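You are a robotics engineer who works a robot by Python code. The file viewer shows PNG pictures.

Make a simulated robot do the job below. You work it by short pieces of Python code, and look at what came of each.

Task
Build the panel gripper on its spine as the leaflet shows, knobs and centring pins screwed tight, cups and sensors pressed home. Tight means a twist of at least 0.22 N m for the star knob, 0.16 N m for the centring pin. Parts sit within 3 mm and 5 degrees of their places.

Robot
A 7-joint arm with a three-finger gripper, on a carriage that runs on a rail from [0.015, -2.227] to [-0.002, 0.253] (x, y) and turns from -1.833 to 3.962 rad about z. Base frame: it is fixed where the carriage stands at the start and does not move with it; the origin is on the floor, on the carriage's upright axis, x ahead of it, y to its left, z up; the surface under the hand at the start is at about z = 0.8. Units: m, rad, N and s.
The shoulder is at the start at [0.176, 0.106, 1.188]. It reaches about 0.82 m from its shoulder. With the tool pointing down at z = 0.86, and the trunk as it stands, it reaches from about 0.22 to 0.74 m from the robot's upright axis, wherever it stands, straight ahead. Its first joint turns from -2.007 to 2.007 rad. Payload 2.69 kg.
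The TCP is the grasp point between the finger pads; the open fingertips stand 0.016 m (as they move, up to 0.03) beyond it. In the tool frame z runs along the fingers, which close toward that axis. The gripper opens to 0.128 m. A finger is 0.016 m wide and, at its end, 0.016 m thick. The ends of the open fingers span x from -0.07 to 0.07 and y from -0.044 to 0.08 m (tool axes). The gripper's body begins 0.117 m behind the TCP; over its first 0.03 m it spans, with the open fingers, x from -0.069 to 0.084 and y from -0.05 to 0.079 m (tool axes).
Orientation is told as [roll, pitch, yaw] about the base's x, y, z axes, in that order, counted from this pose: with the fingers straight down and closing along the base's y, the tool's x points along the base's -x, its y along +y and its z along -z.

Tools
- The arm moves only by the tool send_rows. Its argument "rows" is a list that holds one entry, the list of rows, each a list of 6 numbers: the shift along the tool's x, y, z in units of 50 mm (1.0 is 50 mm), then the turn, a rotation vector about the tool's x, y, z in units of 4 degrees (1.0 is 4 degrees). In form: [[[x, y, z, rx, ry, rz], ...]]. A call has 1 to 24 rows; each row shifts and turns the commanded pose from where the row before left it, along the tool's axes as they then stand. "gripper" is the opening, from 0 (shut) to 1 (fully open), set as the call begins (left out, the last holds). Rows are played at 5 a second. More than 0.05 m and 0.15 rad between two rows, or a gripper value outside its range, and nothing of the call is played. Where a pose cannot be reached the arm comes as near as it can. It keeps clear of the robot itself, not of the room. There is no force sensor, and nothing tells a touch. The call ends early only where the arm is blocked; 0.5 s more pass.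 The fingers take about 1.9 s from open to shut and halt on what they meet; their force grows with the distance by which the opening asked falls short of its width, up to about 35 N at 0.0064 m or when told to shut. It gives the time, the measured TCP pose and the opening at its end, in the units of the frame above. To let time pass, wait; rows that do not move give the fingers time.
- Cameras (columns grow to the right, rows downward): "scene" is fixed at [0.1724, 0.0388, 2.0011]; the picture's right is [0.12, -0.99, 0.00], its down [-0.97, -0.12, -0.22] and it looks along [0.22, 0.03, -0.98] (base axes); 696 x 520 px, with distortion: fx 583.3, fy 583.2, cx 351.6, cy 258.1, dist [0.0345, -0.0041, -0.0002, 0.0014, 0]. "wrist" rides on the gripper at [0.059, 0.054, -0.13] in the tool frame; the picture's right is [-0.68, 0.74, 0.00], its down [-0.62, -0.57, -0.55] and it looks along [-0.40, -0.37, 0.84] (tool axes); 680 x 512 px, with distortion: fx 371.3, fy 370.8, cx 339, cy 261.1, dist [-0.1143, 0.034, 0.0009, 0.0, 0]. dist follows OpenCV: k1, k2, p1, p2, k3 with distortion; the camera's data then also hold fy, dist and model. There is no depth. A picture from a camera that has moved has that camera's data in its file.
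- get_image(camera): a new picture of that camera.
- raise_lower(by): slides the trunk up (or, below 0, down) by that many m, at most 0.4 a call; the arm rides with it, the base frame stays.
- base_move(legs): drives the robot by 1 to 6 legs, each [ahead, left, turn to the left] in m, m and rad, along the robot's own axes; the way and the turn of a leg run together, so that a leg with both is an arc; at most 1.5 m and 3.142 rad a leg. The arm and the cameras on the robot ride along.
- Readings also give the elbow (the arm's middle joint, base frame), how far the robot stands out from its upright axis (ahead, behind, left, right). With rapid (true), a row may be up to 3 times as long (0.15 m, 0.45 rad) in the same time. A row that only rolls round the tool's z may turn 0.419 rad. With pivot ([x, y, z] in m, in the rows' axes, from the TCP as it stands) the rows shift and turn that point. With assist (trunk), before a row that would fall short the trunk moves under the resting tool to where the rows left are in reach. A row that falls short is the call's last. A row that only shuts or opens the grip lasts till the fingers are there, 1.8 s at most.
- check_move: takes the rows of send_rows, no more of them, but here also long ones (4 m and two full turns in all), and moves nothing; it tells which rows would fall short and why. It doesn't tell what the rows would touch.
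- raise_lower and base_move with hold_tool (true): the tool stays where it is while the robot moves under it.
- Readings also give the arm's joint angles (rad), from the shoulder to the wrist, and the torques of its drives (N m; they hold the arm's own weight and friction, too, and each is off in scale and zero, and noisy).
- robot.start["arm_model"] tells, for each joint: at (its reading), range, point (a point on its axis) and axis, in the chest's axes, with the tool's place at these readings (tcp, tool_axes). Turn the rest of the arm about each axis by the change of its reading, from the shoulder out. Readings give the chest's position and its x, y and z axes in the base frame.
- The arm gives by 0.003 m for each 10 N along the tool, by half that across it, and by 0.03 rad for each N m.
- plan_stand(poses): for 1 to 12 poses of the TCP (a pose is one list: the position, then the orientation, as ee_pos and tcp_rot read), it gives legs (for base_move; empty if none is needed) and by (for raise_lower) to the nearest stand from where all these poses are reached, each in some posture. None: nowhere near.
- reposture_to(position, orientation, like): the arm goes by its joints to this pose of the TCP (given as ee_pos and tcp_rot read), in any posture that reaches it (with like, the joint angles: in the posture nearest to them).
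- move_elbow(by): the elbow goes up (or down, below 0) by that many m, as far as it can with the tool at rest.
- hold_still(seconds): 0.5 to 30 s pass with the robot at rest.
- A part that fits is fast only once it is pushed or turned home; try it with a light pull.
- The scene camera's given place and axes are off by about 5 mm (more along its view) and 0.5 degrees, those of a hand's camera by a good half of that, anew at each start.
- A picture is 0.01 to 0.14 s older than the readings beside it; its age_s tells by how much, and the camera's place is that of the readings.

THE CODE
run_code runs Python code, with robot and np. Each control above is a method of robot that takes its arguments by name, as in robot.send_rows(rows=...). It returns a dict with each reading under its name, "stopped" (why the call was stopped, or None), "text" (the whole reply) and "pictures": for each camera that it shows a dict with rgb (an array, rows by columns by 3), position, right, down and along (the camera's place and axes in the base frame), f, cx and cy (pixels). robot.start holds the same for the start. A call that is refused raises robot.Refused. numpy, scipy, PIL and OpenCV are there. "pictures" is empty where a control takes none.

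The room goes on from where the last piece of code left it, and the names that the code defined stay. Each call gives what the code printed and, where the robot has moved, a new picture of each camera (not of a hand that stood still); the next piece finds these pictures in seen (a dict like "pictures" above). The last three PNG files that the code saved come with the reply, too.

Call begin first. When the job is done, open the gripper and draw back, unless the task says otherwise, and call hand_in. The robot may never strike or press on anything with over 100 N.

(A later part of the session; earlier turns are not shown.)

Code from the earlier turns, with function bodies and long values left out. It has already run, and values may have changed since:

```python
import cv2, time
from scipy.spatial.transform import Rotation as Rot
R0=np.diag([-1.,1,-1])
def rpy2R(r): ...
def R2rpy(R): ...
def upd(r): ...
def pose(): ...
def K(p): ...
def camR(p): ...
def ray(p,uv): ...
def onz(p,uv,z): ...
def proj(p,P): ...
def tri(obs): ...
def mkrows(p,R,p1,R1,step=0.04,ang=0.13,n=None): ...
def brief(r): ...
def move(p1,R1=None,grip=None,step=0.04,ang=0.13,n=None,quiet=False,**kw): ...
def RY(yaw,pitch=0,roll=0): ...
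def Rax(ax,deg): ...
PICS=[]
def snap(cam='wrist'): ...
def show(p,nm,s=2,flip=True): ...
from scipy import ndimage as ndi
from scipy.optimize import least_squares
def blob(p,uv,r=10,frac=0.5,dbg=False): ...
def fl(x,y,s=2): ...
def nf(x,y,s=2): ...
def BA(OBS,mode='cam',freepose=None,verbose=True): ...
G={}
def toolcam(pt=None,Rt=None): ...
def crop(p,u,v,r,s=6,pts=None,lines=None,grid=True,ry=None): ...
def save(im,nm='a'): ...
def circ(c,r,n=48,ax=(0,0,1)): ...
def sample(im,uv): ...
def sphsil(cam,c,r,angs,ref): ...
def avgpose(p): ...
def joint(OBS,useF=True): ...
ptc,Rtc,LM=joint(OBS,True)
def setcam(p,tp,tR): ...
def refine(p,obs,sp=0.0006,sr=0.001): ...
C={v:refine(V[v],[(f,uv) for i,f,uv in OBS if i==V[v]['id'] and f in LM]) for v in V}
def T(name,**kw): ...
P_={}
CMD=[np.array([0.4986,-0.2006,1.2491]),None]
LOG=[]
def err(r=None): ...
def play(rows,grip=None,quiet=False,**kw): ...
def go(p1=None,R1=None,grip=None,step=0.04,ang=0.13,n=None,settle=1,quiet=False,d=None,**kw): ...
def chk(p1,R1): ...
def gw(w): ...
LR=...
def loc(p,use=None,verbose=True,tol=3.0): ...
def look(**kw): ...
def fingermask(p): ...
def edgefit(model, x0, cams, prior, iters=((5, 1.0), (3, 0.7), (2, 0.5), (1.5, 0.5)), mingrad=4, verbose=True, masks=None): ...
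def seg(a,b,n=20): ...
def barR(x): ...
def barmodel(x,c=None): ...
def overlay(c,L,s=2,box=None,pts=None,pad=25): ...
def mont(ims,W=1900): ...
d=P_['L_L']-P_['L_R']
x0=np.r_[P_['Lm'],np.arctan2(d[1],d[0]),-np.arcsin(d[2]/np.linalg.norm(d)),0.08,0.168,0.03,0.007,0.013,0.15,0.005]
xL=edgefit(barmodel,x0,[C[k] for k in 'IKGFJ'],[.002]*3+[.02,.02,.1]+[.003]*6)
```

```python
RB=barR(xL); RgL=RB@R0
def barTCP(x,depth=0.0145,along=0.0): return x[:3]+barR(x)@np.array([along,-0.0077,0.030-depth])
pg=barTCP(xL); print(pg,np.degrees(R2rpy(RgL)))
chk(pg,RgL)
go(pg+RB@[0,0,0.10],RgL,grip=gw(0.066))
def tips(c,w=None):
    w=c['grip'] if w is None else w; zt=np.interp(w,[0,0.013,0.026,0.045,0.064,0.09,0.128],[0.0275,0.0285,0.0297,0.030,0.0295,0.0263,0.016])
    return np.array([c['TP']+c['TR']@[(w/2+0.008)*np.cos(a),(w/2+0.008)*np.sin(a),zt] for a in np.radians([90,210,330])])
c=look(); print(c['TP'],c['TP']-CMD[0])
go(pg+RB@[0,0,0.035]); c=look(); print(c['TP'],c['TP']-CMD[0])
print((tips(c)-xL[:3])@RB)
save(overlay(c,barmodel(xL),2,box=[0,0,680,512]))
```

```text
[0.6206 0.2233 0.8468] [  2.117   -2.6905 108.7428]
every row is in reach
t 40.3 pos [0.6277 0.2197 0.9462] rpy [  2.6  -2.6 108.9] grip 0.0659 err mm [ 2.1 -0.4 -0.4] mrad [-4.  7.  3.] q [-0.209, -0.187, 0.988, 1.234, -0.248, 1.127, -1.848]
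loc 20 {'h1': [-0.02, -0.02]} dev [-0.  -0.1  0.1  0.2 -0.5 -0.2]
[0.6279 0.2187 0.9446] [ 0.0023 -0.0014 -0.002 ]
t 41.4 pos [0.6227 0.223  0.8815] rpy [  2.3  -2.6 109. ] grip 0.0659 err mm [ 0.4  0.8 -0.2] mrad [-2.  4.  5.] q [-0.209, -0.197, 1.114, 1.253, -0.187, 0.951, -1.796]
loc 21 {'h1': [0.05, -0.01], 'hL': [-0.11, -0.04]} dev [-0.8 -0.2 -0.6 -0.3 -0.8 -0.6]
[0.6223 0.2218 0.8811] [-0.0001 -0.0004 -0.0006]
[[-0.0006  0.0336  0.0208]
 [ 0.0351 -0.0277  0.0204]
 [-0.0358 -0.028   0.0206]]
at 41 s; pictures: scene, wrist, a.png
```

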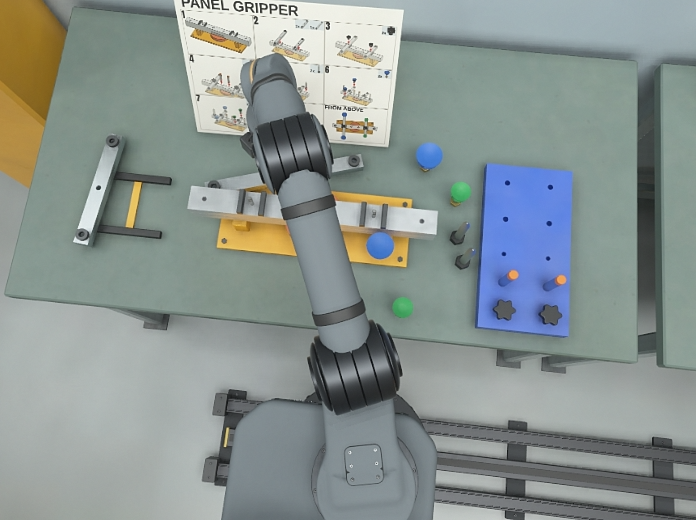

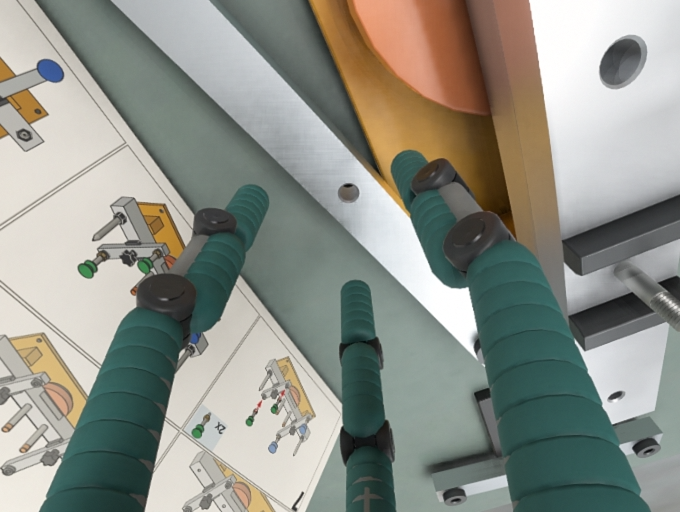

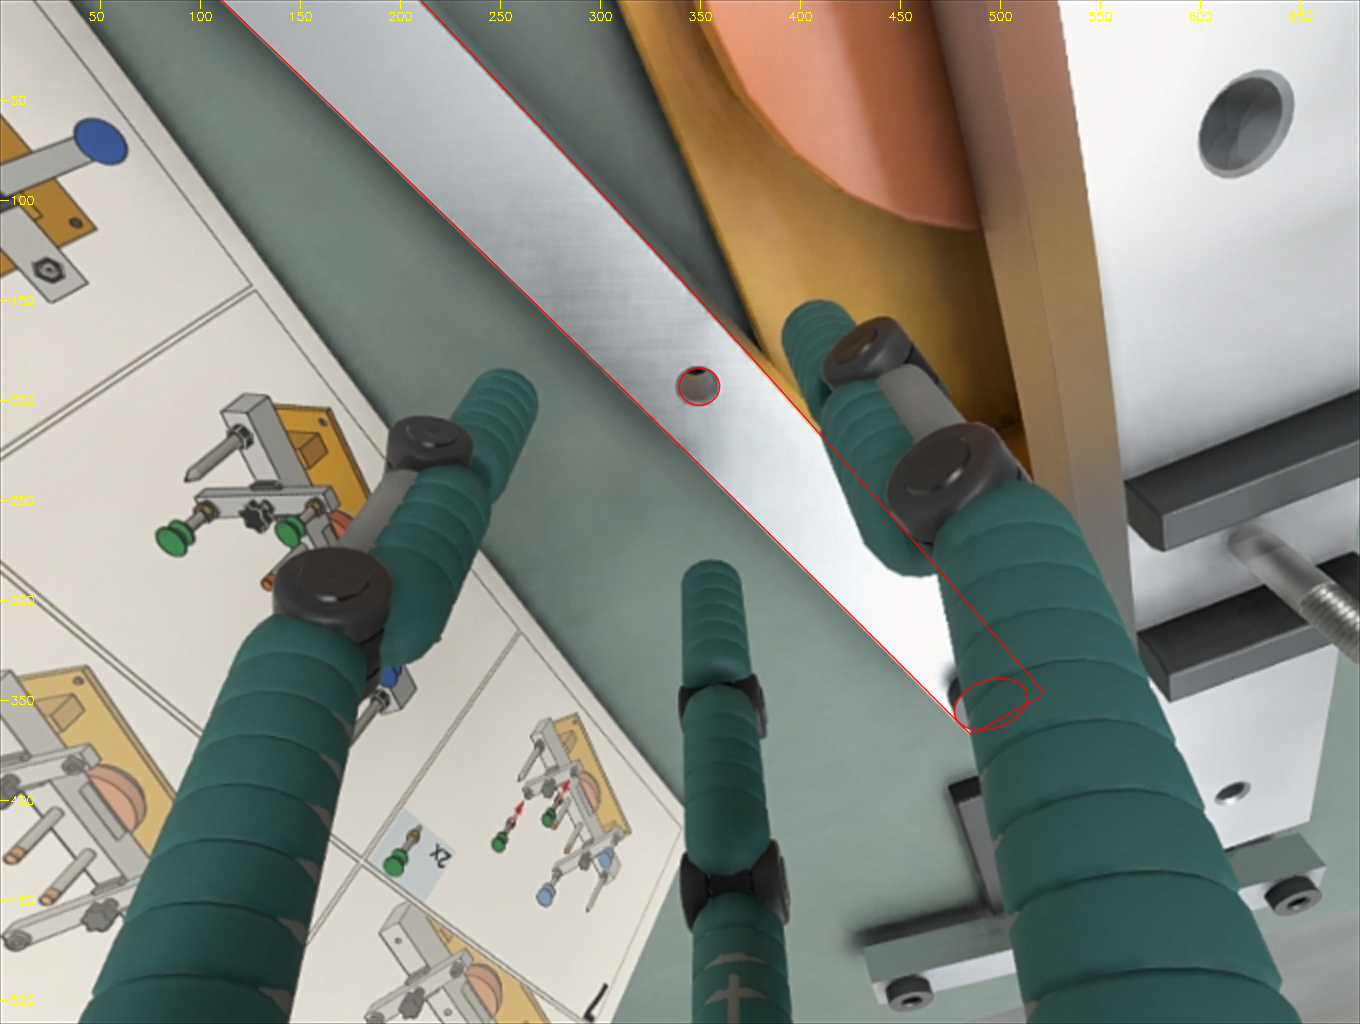

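```python
go(pg,step=0.012); c=look(); print((tips(c)-xL[:3])@RB)
go(grip=gw(0.05)); r=go(grip=0,settle=2); print(r['joint torques'])
c=look(); print((tips(c)-xL[:3])@RB); save(overlay(c,barmodel(xL),2,box=[0,0,680,512]))
```

```text
t 42.4 pos [0.6218 0.2247 0.8452] rpy [  2.5  -2.6 109. ] grip 0.0659 err mm [ 1.2  1.4 -1.6] mrad [-3.  6.  4.] q [-0.213, -0.195, 1.206, 1.222, -0.161, 0.878, -1.778]
[[-0.0004  0.0324 -0.0156]
 [ 0.0354 -0.0289 -0.016 ]
 [-0.0356 -0.0292 -0.0159]]
t 43.4 pos [0.6213 0.2246 0.8455] rpy [  2.4  -2.6 109.1] grip 0.0497 err mm [ 0.7  1.3 -1.3] mrad [-3.  4.  6.] q [-0.211, -0.197, 1.203, 1.229, -0.159, 0.873, -1.777]
t 44.6 pos [0.6189 0.2238 0.8445] rpy [  2.4  -2.6 109. ] grip 0.0446 err mm [-1.7  0.5 -2.3] mrad [-3.  4.  4.] q [-0.211, -0.199, 1.201, 1.232, -0.157, 0.871, -1.775]
[0.3, -0.71, -16.23, -4.67, -0.09, -0.02, -0.06]
[[ 0.0007  0.0236 -0.0164]
 [ 0.0271 -0.0217 -0.0167]
 [-0.0254 -0.0219 -0.0166]]
at 45 s; pictures: scene, wrist, a.png
```

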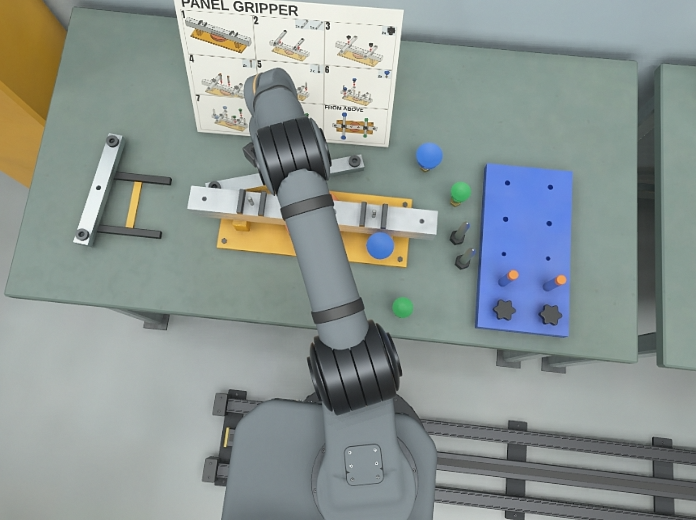

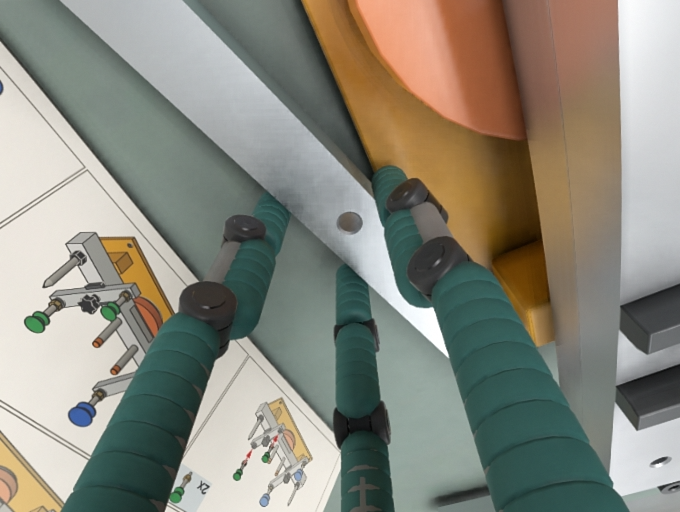

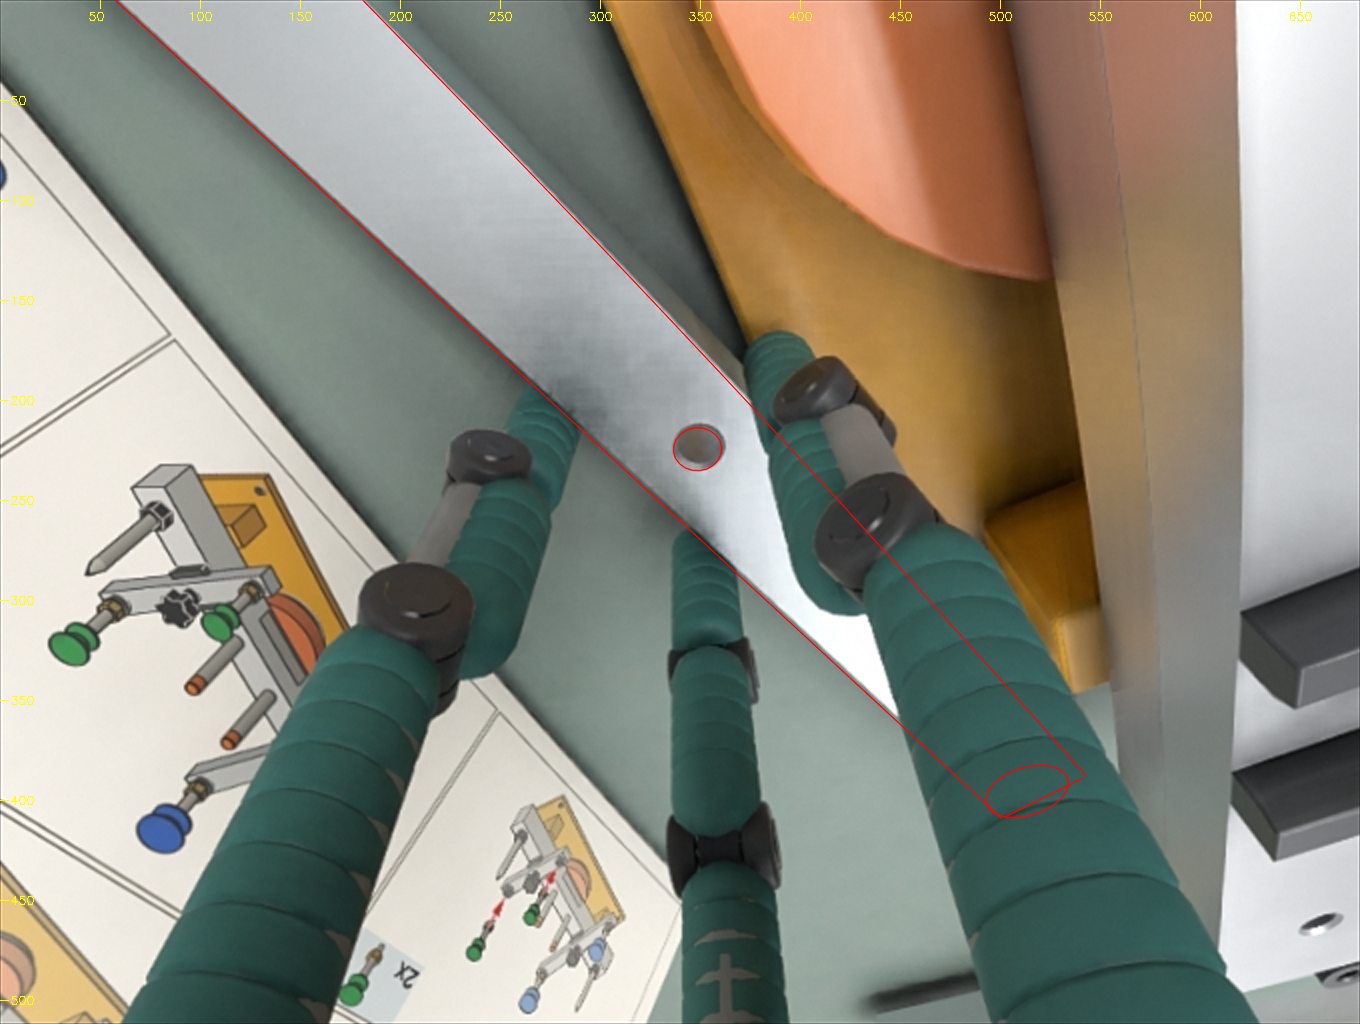

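```python
go(CMD[0]+[0.003,0,0.008],Rax([0,0,1],-1)@CMD[1],step=0.005,settle=0)
go(CMD[0]+[0.005,0,0.004],Rax([0,0,1],-3)@CMD[1],n=3)
c1=look()
r=go(CMD[0]+[0.003,0,0.135],RY(104.7),step=0.02); print(r['joint torques'])
c=look()
def incam(c): 
    t=toolcam(ptc,Rtc); t['rgb']=c['rgb']; return t
def heldbar(c,xb,verbose=True):
    x0=np.r_[0,0.0074,0.0135,np.pi,0,np.pi,xb[6:]]
    def m(x,c=None):
        L=barmodel(x); return [L[0][12:38],L[1][12:38],L[4]]
    x=edgefit(m,x0,[incam(c)],[.002,.002,.003,.02,.03,.01]+[1e-5]*6,verbose=verbose); return x
xh=heldbar(c,xL); save(overlay(incam(c),barmodel(xh),2,box=[0,0,680,512]))
```

```text
t 45.5 pos [0.6228 0.2229 0.8501] rpy [  2.2  -2.6 107.7] grip 0.0446 err mm [-0.8 -0.4 -4.7] mrad [-2.  1. -1.] q [-0.213, -0.194, 1.19, 1.225, -0.164, 0.887, -1.758]
t 46.5 pos [0.628  0.2225 0.8569] rpy [  2.1  -2.5 105. ] grip 0.0446 err mm [-0.6 -0.8 -1.9] mrad [-3. -1.  4.] q [-0.216, -0.183, 1.185, 1.204, -0.173, 0.913, -1.723]
t 48.6 pos [0.6309 0.2251 0.9933] rpy [  0.2   0.2 105. ] grip 0.0025 err mm [-0.7  1.8 -0.5] mrad [-5.  3.  5.] q [-0.227, -0.199, 0.876, 1.246, -0.333, 1.201, -1.735]
[-0.57, -0.82, -15.56, -5.5, -0.09, -0.22, -0.04]
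loc 25 {'hL': [-0.02, -0.08]} dev [-0.4 -0.2  0.3 -0.2 -1.1 -0.8]
fit [0.0003 0.007  0.0101 3.1605 0.0054 3.1409 0.1682 0.0303 0.0076 0.0125 0.15   0.0052] sd [0.0007 0.0004 0.0014 0.0068 0.0268 0.01   0.     0.     0.     0.     0.     0.    ] n 17 med px 0.511366093936586
at 49 s; pictures: scene, wrist, a.png
```

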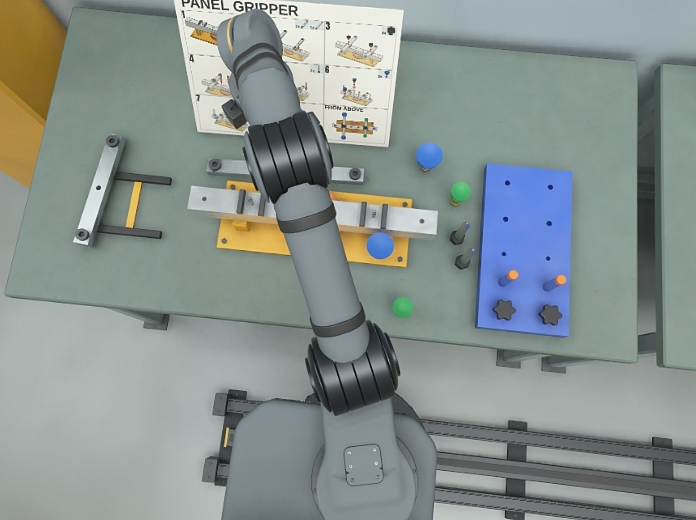

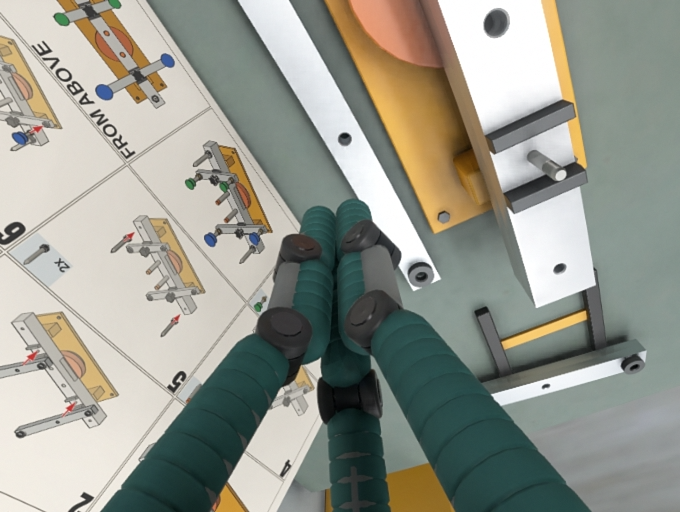

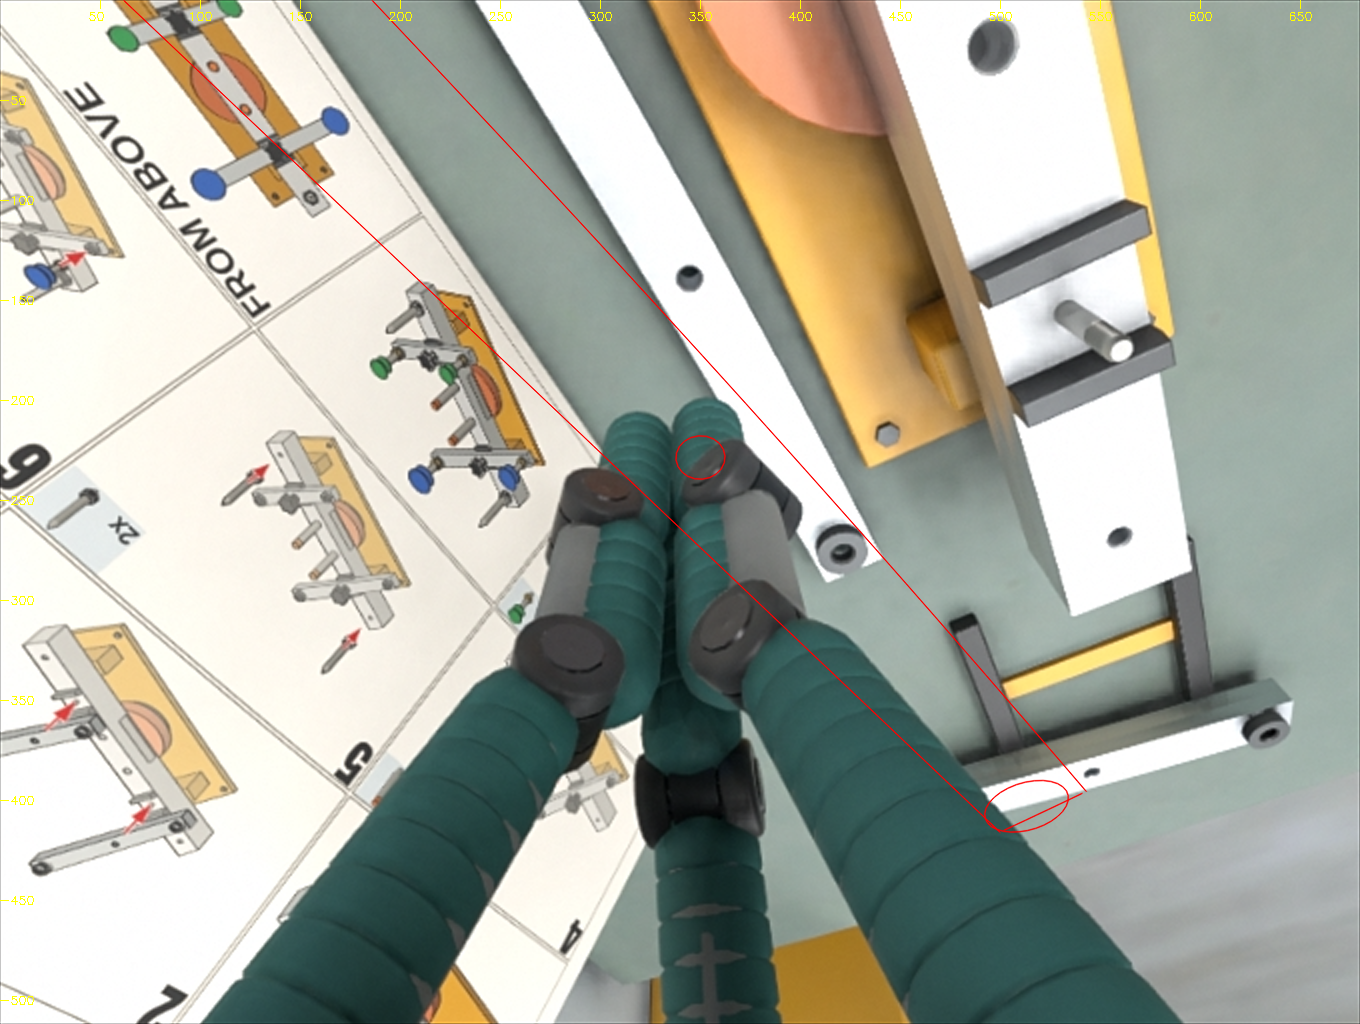

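```python
xh=heldbar(c1,xL); save(overlay(incam(c1),barmodel(xh),2,box=[0,0,680,512]))
xh0=heldbar(PICS[23],xL)
for l in LOG[-7:]: print(l[2]['t'],l[2]['joint torques'],l[2]['grip_width'])
C['M']=c
print(onz(c,nf(689,278),0.822),onz(c,nf(842,551),0.830))
s=snap('scene'); save(crop(s,290,170,130,6,ry=60),'b')
```

```text
fit [0.0013 0.0073 0.0141 3.1393 0.0071 3.1418 0.1682 0.0303 0.0076 0.0125 0.15   0.0052] sd [0.0003 0.0003 0.0008 0.0042 0.0104 0.0098 0.     0.     0.     0.     0.     0.    ] n 48 med px 0.10367087819725002
fit [0.0013 0.0073 0.014  3.1387 0.0089 3.1419 0.1682 0.0303 0.0076 0.0125 0.15   0.0052] sd [0.0003 0.0003 0.0007 0.0041 0.0103 0.0098 0.     0.     0.     0.     0.     0.    ] n 48 med px 0.09705113087441267
41.4 [0.71, -0.96, -16.93, -4.41, 0.07, -0.27, -0.01] 0.0659
42.4 [-0.07, -0.87, -17.02, -4.34, 0.05, -0.27, 0.02] 0.0659
43.4 [0.16, -0.88, -16.69, -4.28, -0.03, -0.19, -0.03] 0.0497
44.6 [0.3, -0.71, -16.23, -4.67, -0.09, -0.02, -0.06] 0.0446
45.5 [0.43, -1.3, -19.79, -5.21, 0.01, -0.08, -0.07] 0.0446
46.5 [-0.4, -0.9, -19.41, -5.57, -0.03, -0.08, -0.03] 0.0446
48.6 [-0.57, -0.82, -15.56, -5.5, -0.09, -0.22, -0.04] 0.0025
[0.626  0.2237 0.822 ] [0.6188 0.3721 0.83  ]
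at 49 s; pictures: a.png, b.png
```

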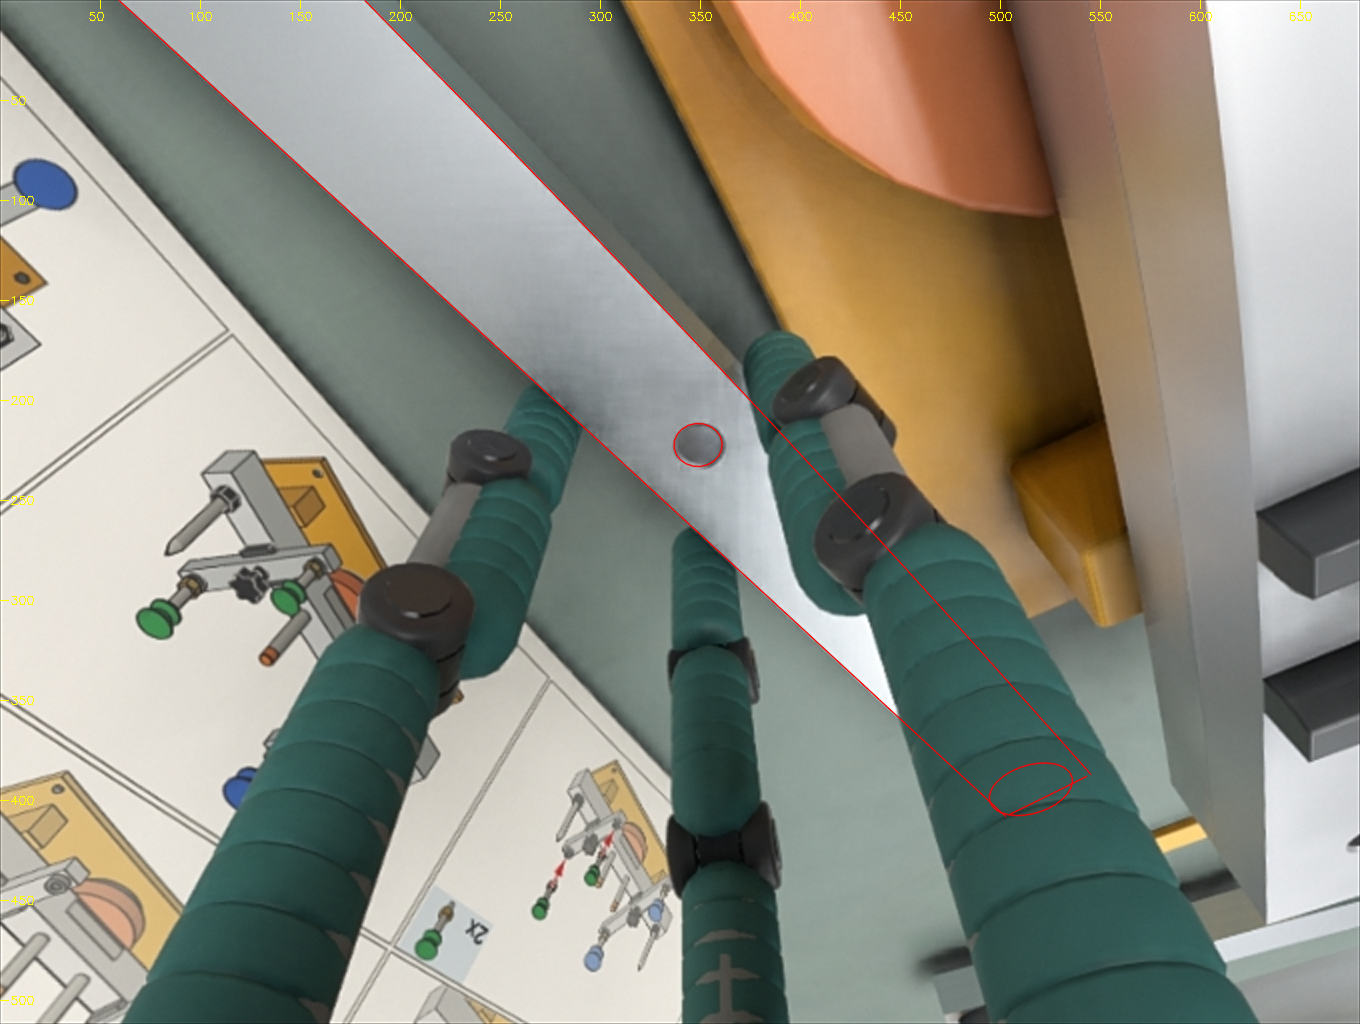

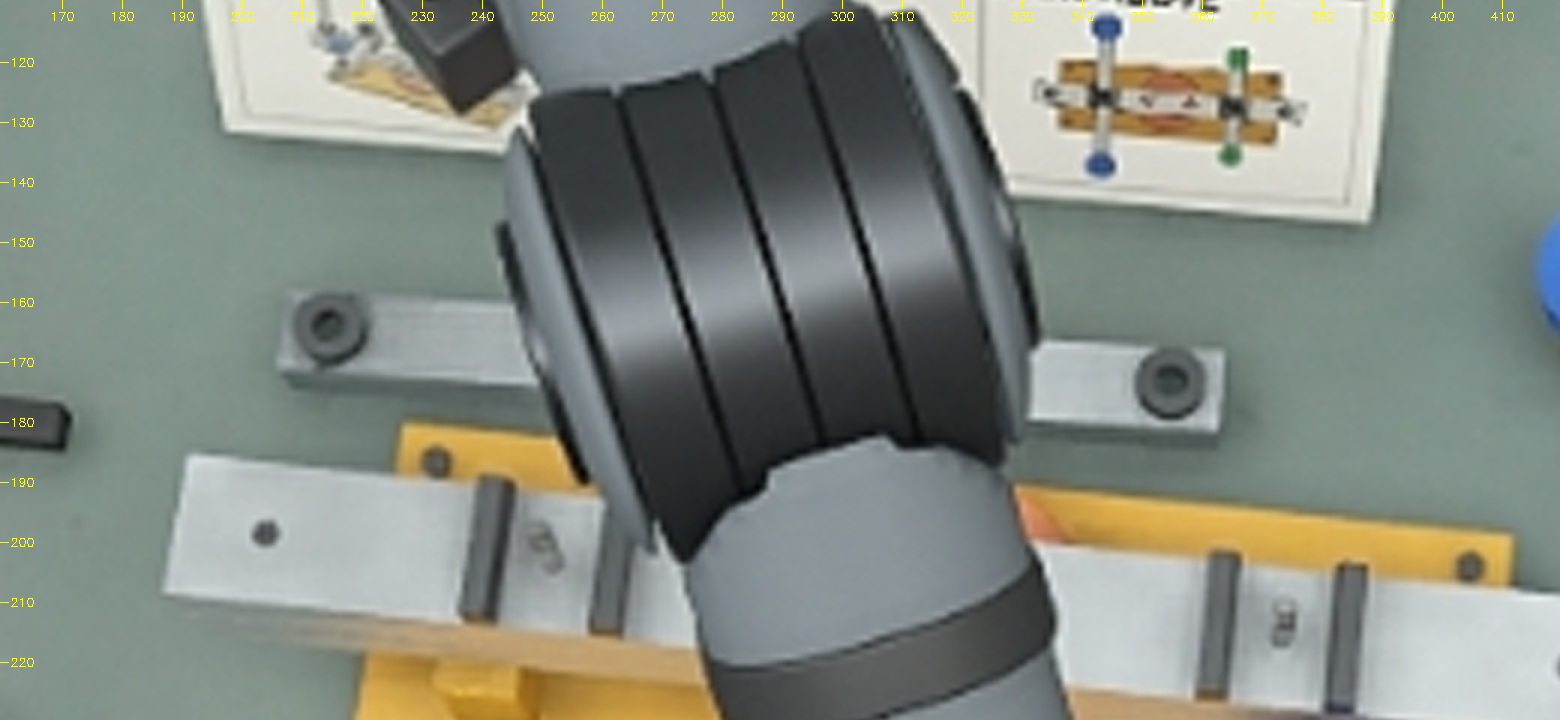

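```python
go([0.60,0.16,1.0],RY(132),grip=gw(0.09)); C['N']=look()
go([0.62,0.24,0.98],RY(60)); C['O']=look()
x0=np.r_[0.626,0.2237,0.822,np.arctan2(0.3721-0.2237,0.6188-0.626),0,0,xL[6:]]
xL2=edgefit(barmodel,x0,[C[k] for k in 'MNO'],[.002]*3+[.02,.02,.03]+[1e-5]*6)
save(mont([overlay(C[k],barmodel(xL2),2.5) for k in 'MNO']))
```

```text
t 50.0 pos [0.6026 0.1621 0.9979] rpy [  0.   -0.2 132.3] grip 0.0901 err mm [ 2.6  2.1 -2.1] mrad [2. 2. 5.] q [-0.072, -0.3, 0.705, 1.574, -0.269, 1.009, -2.208]
loc 27 {'h2': [0.12, -0.0], 'hL': [-0.13, -0.1]} dev [-1.   0.1 -0.8 -0.8 -1.5 -0.4]
t 52.7 pos [0.6204 0.2406 0.9789] rpy [ 0.1  0.2 60.1] grip 0.0901 err mm [ 0.4  0.6 -1.1] mrad [-2.  2.  2.] q [-0.309, -0.129, 0.876, 1.316, -0.302, 1.117, -0.915]
loc 28 {'hL': [-0.03, -0.06]} dev [-0.3  0.   0.5 -1.1 -1.2 -0.5]
fit [0.6256 0.2234 0.8235 1.6161 0.0028 0.0117 0.1682 0.0303 0.0076 0.0125 0.15   0.0052] sd [0.     0.0001 0.0001 0.0004 0.0011 0.0073 0.     0.     0.     0.     0.     0.    ] n 452 med px 0.2801372010592409
at 53 s; pictures: scene, wrist, a.png
```

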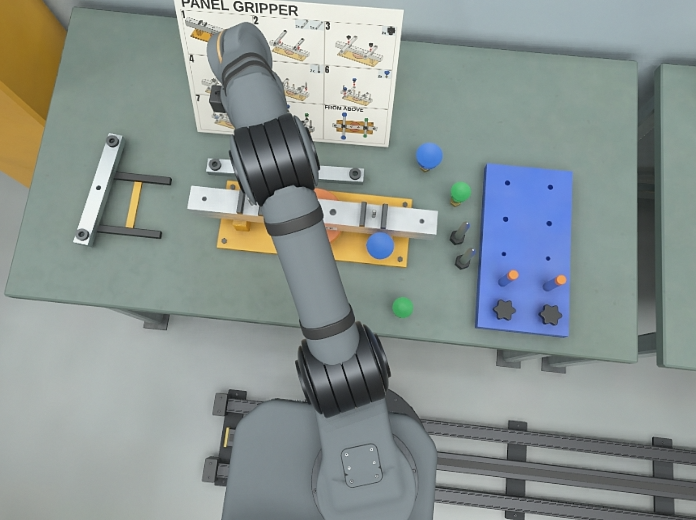

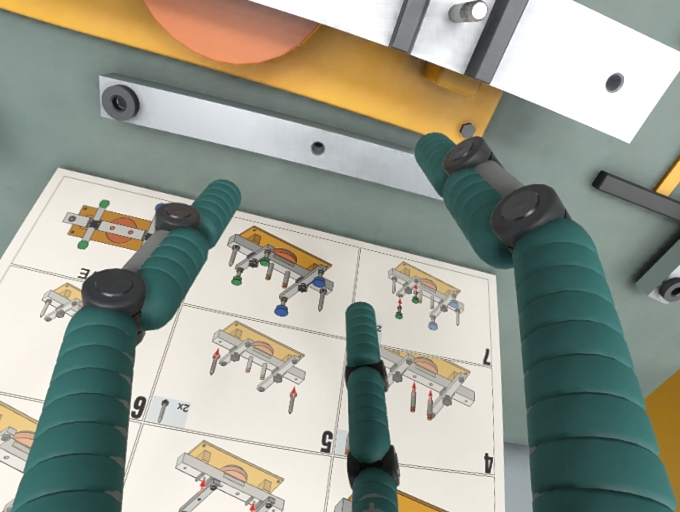

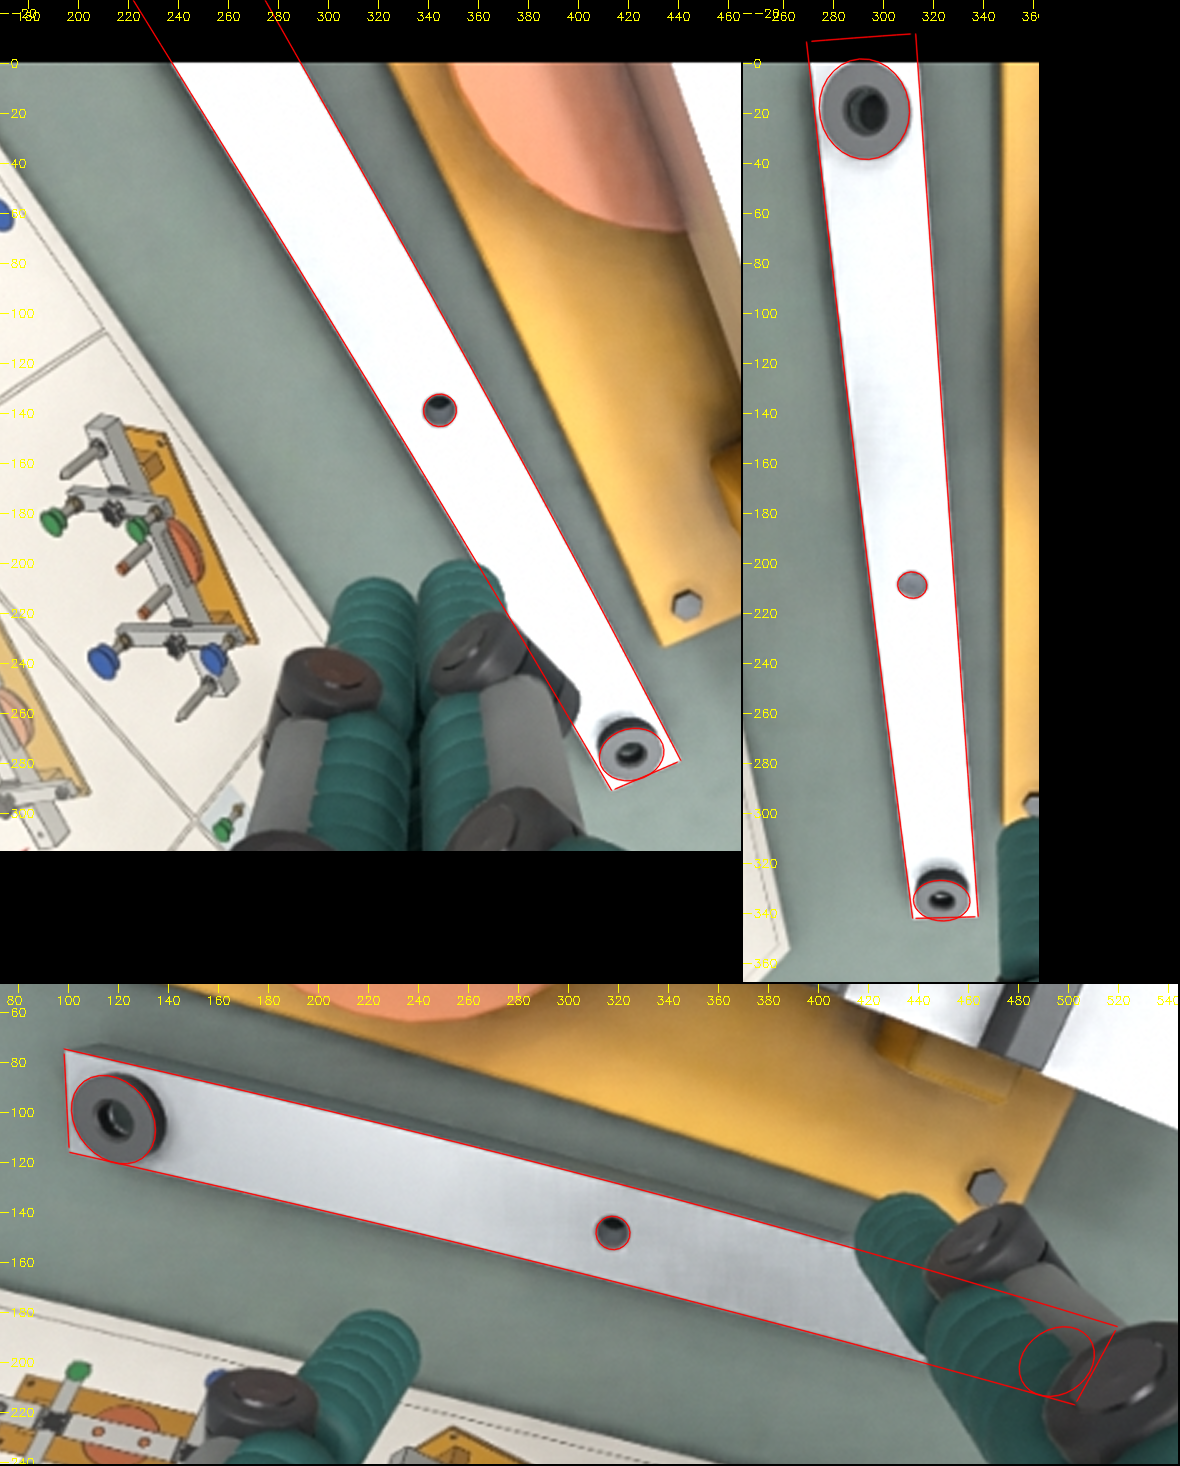

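```python
def rect(hx,hy,z,n=(15,50),c=(0,0)):
    cx,cy=c
    return [seg([cx+s*hx,cy-hy*.98,z],[cx+s*hx,cy+hy*.98,z],n[1]) for s in(-1,1)]+[seg([cx-hx*.9,cy+s*hy,z],[cx+hx*.9,cy+s*hy,z],n[0]) for s in(-1,1)]
def spmodel(x,c=None):
    R=Rot.from_euler('z',x[3]).as_matrix()
    L=rect(x[4],x[5],0)+[circ([0,s*0.04,0],x[6],20) for s in(-1,1)]+[circ([0,s*0.215,0],x[7],16) for s in(-1,1)]
    return [l@R.T+x[:3] for l in L]
xS=edgefit(spmodel,[0.5188,0.1457,0.9025,0.0074,0.025,0.25,0.007,0.005],[C[k] for k in 'BCDEFGHIJK'],[.002]*3+[.01]+[.003]*4)
def plmodel(x,c=None):
    R=Rot.from_euler('z',xS[3]).as_matrix()
    return [l@R.T+x[:3] for l in rect(x[3],x[4],0,n=(30,60))]
xP=edgefit(plmodel,[0.5188,0.1457,0.811,0.072,0.198],[C[k] for k in 'BCEFGHIJKMO'],[.002]*3+[.004]*2)
save(mont([overlay(C[k],spmodel(xS)+plmodel(xP),2.5) for k in 'GI']))
```

```text
fit [0.5189 0.1457 0.9028 0.0075 0.0242 0.2452 0.0065 0.0044] sd [0.     0.     0.0001 0.0002 0.     0.0001 0.     0.0001] n 1188 med px 0.12718721559644847
fit [0.5188 0.1455 0.8118 0.0747 0.1996] sd [0.     0.0001 0.0001 0.     0.0001] n 869 med px 0.10778787432505654
at 53 s; pictures: a.png
```

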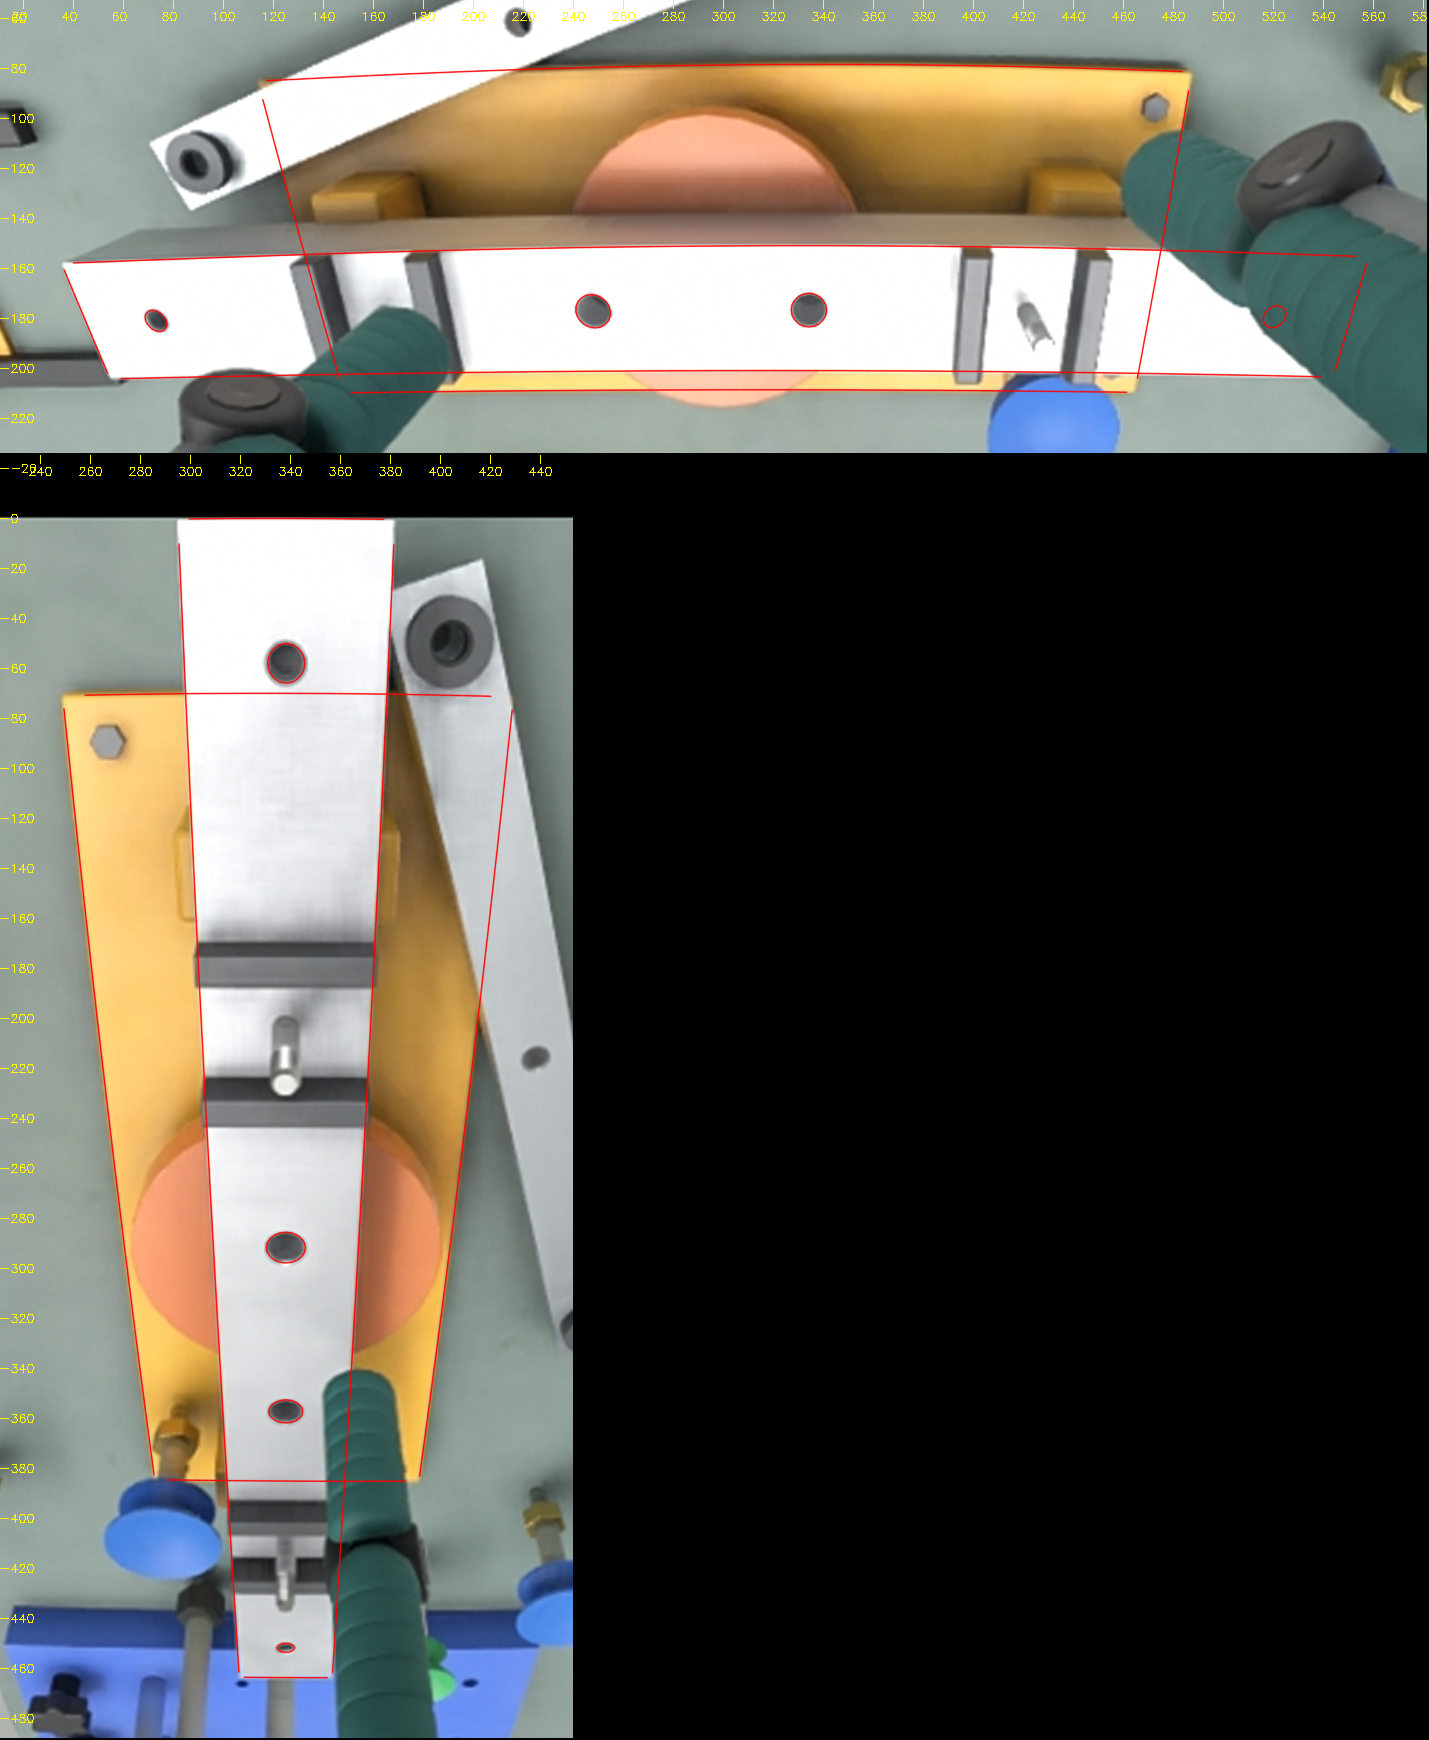

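```python
RS=Rot.from_euler('z',xS[3]).as_matrix(); OS=xS[:3].copy()
def SP(x,y,z=0): return OS+RS@np.array([x,y,z])
WORLD={'spine':spmodel(xS),'plate':plmodel(xP)}
def loc2(p,keys=('spine','plate'),verbose=True,extra=None):
    c=refine(p,[]); tp=c['TP']; L=[l for k in keys for l in WORLD[k]]+(extra or [])
    L2=[]
    for l in L:
        Pc=(l-c['position'])@camR(c); ok=(Pc[:,2]>0.03)&(np.abs(Pc[:,0])<1.1*Pc[:,2])&(np.abs(Pc[:,1])<0.85*Pc[:,2])
        if ok.sum()>3: L2.append(l[ok])
    if not L2: return c
    def m(e,cc=None):
        R=Rot.from_rotvec(e[:3]).as_matrix(); return [(l-tp-e[3:])@R+tp for l in L2]
    e=edgefit(m,np.zeros(6),[c],[0.0007]*3+[0.0005]*3,verbose=False)
    c2=setcam(p,tp+e[3:],Rot.from_rotvec(e[:3]).as_matrix()@c['TR']); c2['dev']=e
    if verbose: print('loc2',p['id'],'dev',(e*1000).round(1),'TP',c2['TP'],'TP-CMD',((c2['TP']-CMD[0])*1000).round(1),'rot',(Rot.from_matrix(c2['TR']@CMD[1].T).as_rotvec()*1000).round(1))
    return c2
def look(**kw): return loc2(snap(),**kw)
xL2[4:6]=0; RB=barR(xL2); Rg=RB@R0; pg=barTCP(xL2,0.0145,along=0.0)+[0.002,0,0]
go(pg+[0,0,0.06],Rg,grip=gw(0.056)); go(pg+[0,0,0.018],step=0.015); c=look(); print((tips(c)-xL2[:3])@RB)
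```

```text
t 54.3 pos [0.6336 0.2242 0.8974] rpy [ 0.1  0.  92.9] grip 0.056 err mm [-1.7  0.5 -1.6] mrad [-0.  2.  6.] q [-0.229, -0.192, 1.075, 1.258, -0.25, 0.946, -1.452]
t 55.4 pos [0.6348 0.2227 0.856 ] rpy [ 0.2 -0.1 92.8] grip 0.056 err mm [-0.5 -1.  -1. ] mrad [2. 4. 3.] q [-0.23, -0.187, 1.182, 1.22, -0.227, 0.867, -1.429]
loc2 29 dev [-0.1 -0.  -2.1 -1.  -0.2 -1.3] TP [0.6338 0.223  0.8552] TP-CMD [-1.6 -0.7 -1.7] rot [1.6 2.3 1.1]
[[-0.0007  0.028   0.0021]
 [ 0.0305 -0.026   0.0021]
 [-0.0318 -0.0261  0.0019]]
at 55 s; pictures: scene, wrist
```

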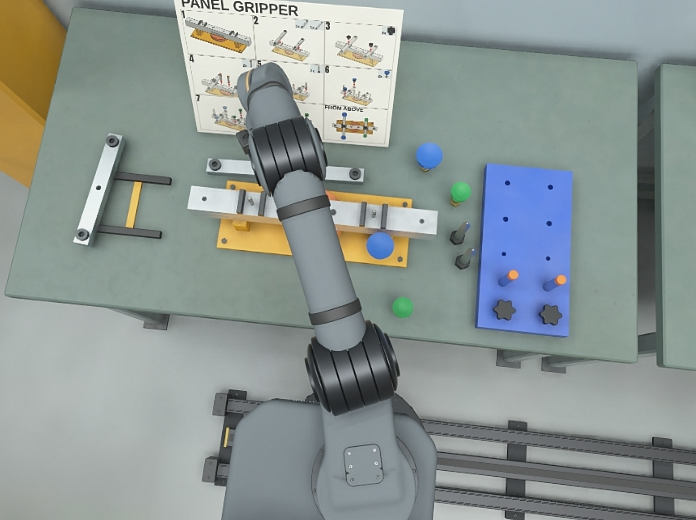

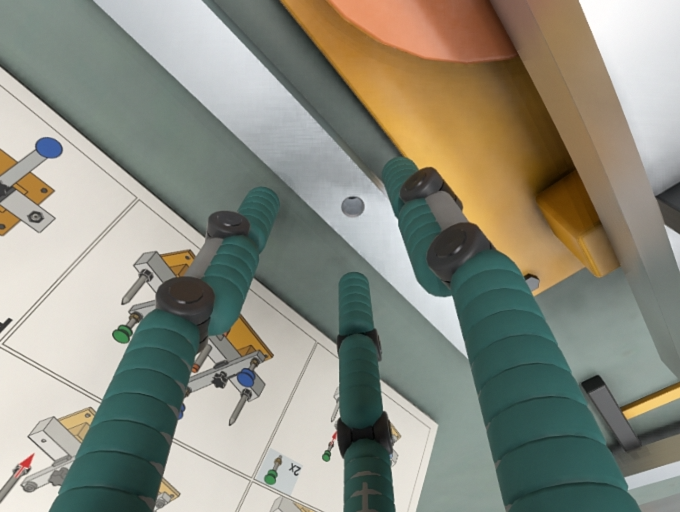

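```python
go(d=[0.0025,0,0],settle=0); go(d=[0,0,-0.016],step=0.006)
go(grip=0,settle=2); c=look(); xh=heldbar(c,xL)
r=go(d=[0.0,0,0.006],step=0.002); print(r['joint torques']); c=look(); xh=heldbar(c,xL)
r=go(d=[0.016,0,0.0],step=0.004); print(r['joint torques']); c=look(); xh=heldbar(c,xL)
r=upd(robot.hold_still(seconds=5)); c=look(); xh=heldbar(c,xL); print(r['grip_width'])
```

```text
t 55.9 pos [0.6379 0.2242 0.8569] rpy [ 0.2 -0.1 92.7] grip 0.056 err mm [ 0.1  0.5 -0.1] mrad [2. 4. 2.] q [-0.232, -0.185, 1.19, 1.197, -0.23, 0.881, -1.435]
t 56.7 pos [0.6371 0.2232 0.8395] rpy [ 0.2 -0.1 92.8] grip 0.056 err mm [-0.7 -0.5 -1.5] mrad [2. 4. 3.] q [-0.234, -0.18, 1.236, 1.173, -0.223, 0.859, -1.431]
t 58.1 pos [0.6373 0.2235 0.8398] rpy [ 0.2  0.  92.7] grip 0.0452 err mm [-0.5 -0.2 -1.2] mrad [-0.  4.  2.] q [-0.234, -0.18, 1.236, 1.171, -0.225, 0.86, -1.429]
loc2 30 dev [-0.  -0.  -2.  -0.7 -0.2 -1. ] TP [0.6371 0.2229 0.8388] TP-CMD [-0.7 -0.8 -2.2] rot [-0.8  3.5  0.3]
fit [-0.0014  0.0074  0.0174  3.14    0.0017  3.141   0.1682  0.0303  0.0076  0.0125  0.15    0.0052] sd [0.0003 0.0003 0.0008 0.0042 0.0107 0.0099 0.     0.     0.     0.     0.     0.    ] n 51 med px 0.12551622996805234
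t 59.2 pos [0.6394 0.2244 0.8445] rpy [ 0.1  0.  92.8] grip 0.0446 err mm [ 1.6  0.7 -2.5] mrad [-0.  2.  3.] q [-0.234, -0.182, 1.223, 1.176, -0.229, 0.866, -1.428]
[-0.24, -0.49, -18.9, -5.71, -0.05, -0.14, -0.09]
loc2 31 dev [-0.1 -0.  -3.1 -1.2 -0.4 -1.5] TP [0.6382 0.224  0.8431] TP-CMD [ 0.4  0.3 -3.9] rot [-1.6  1.4 -0.1]
fit [-0.0012  0.0076  0.0167  3.1368  0.01    3.1435  0.1682  0.0303  0.0076  0.0125  0.15    0.0052] sd [0.0003 0.0003 0.0009 0.0047 0.0118 0.0104 0.     0.     0.     0.     0.     0.    ] n 51 med px 0.1117811889910903
t 60.3 pos [0.6533 0.2227 0.8457] rpy [ 0.1  0.  92.7] grip 0.0446 err mm [-0.5 -1.  -1.3] mrad [-0.  2.  2.] q [-0.243, -0.157, 1.271, 1.052, -0.255, 0.958, -1.471]
[0.15, -0.89, -20.16, -5.55, -0.01, -0.27, 0.0]
loc2 32 dev [-0.1 -0.  -0.5 -0.5 -0.2 -1.6] TP [0.6537 0.2225 0.8446] TP-CMD [-0.2 -1.3 -2.3] rot [-1.1  2.3  2. ]
fit [-0.0013  0.0077  0.0165  3.1357  0.0132  3.1454  0.1682  0.0303  0.0076  0.0125  0.15    0.0052] sd [0.0004 0.0004 0.001  0.0052 0.013  0.0122 0.     0.     0.     0.     0.     0.    ] n 53 med px 0.11063260244191639
loc2 33 dev [-0.1 -0.  -0.2 -0.5 -0.2 -1.4] TP [0.6533 0.2226 0.8447] TP-CMD [-0.5 -1.1 -2.2] rot [-1.8  1.   2.6]
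fit [-0.0013  0.0076  0.0167  3.1364  0.0112  3.1442  0.1682  0.0303  0.0076  0.0125  0.15    0.0052] sd [0.0003 0.0003 0.0009 0.0048 0.012  0.0109 0.     0.     0.     0.     0.     0.    ] n 50 med px 0.11003136049725976
0.0446
at 65 s; pictures: scene, wrist
```

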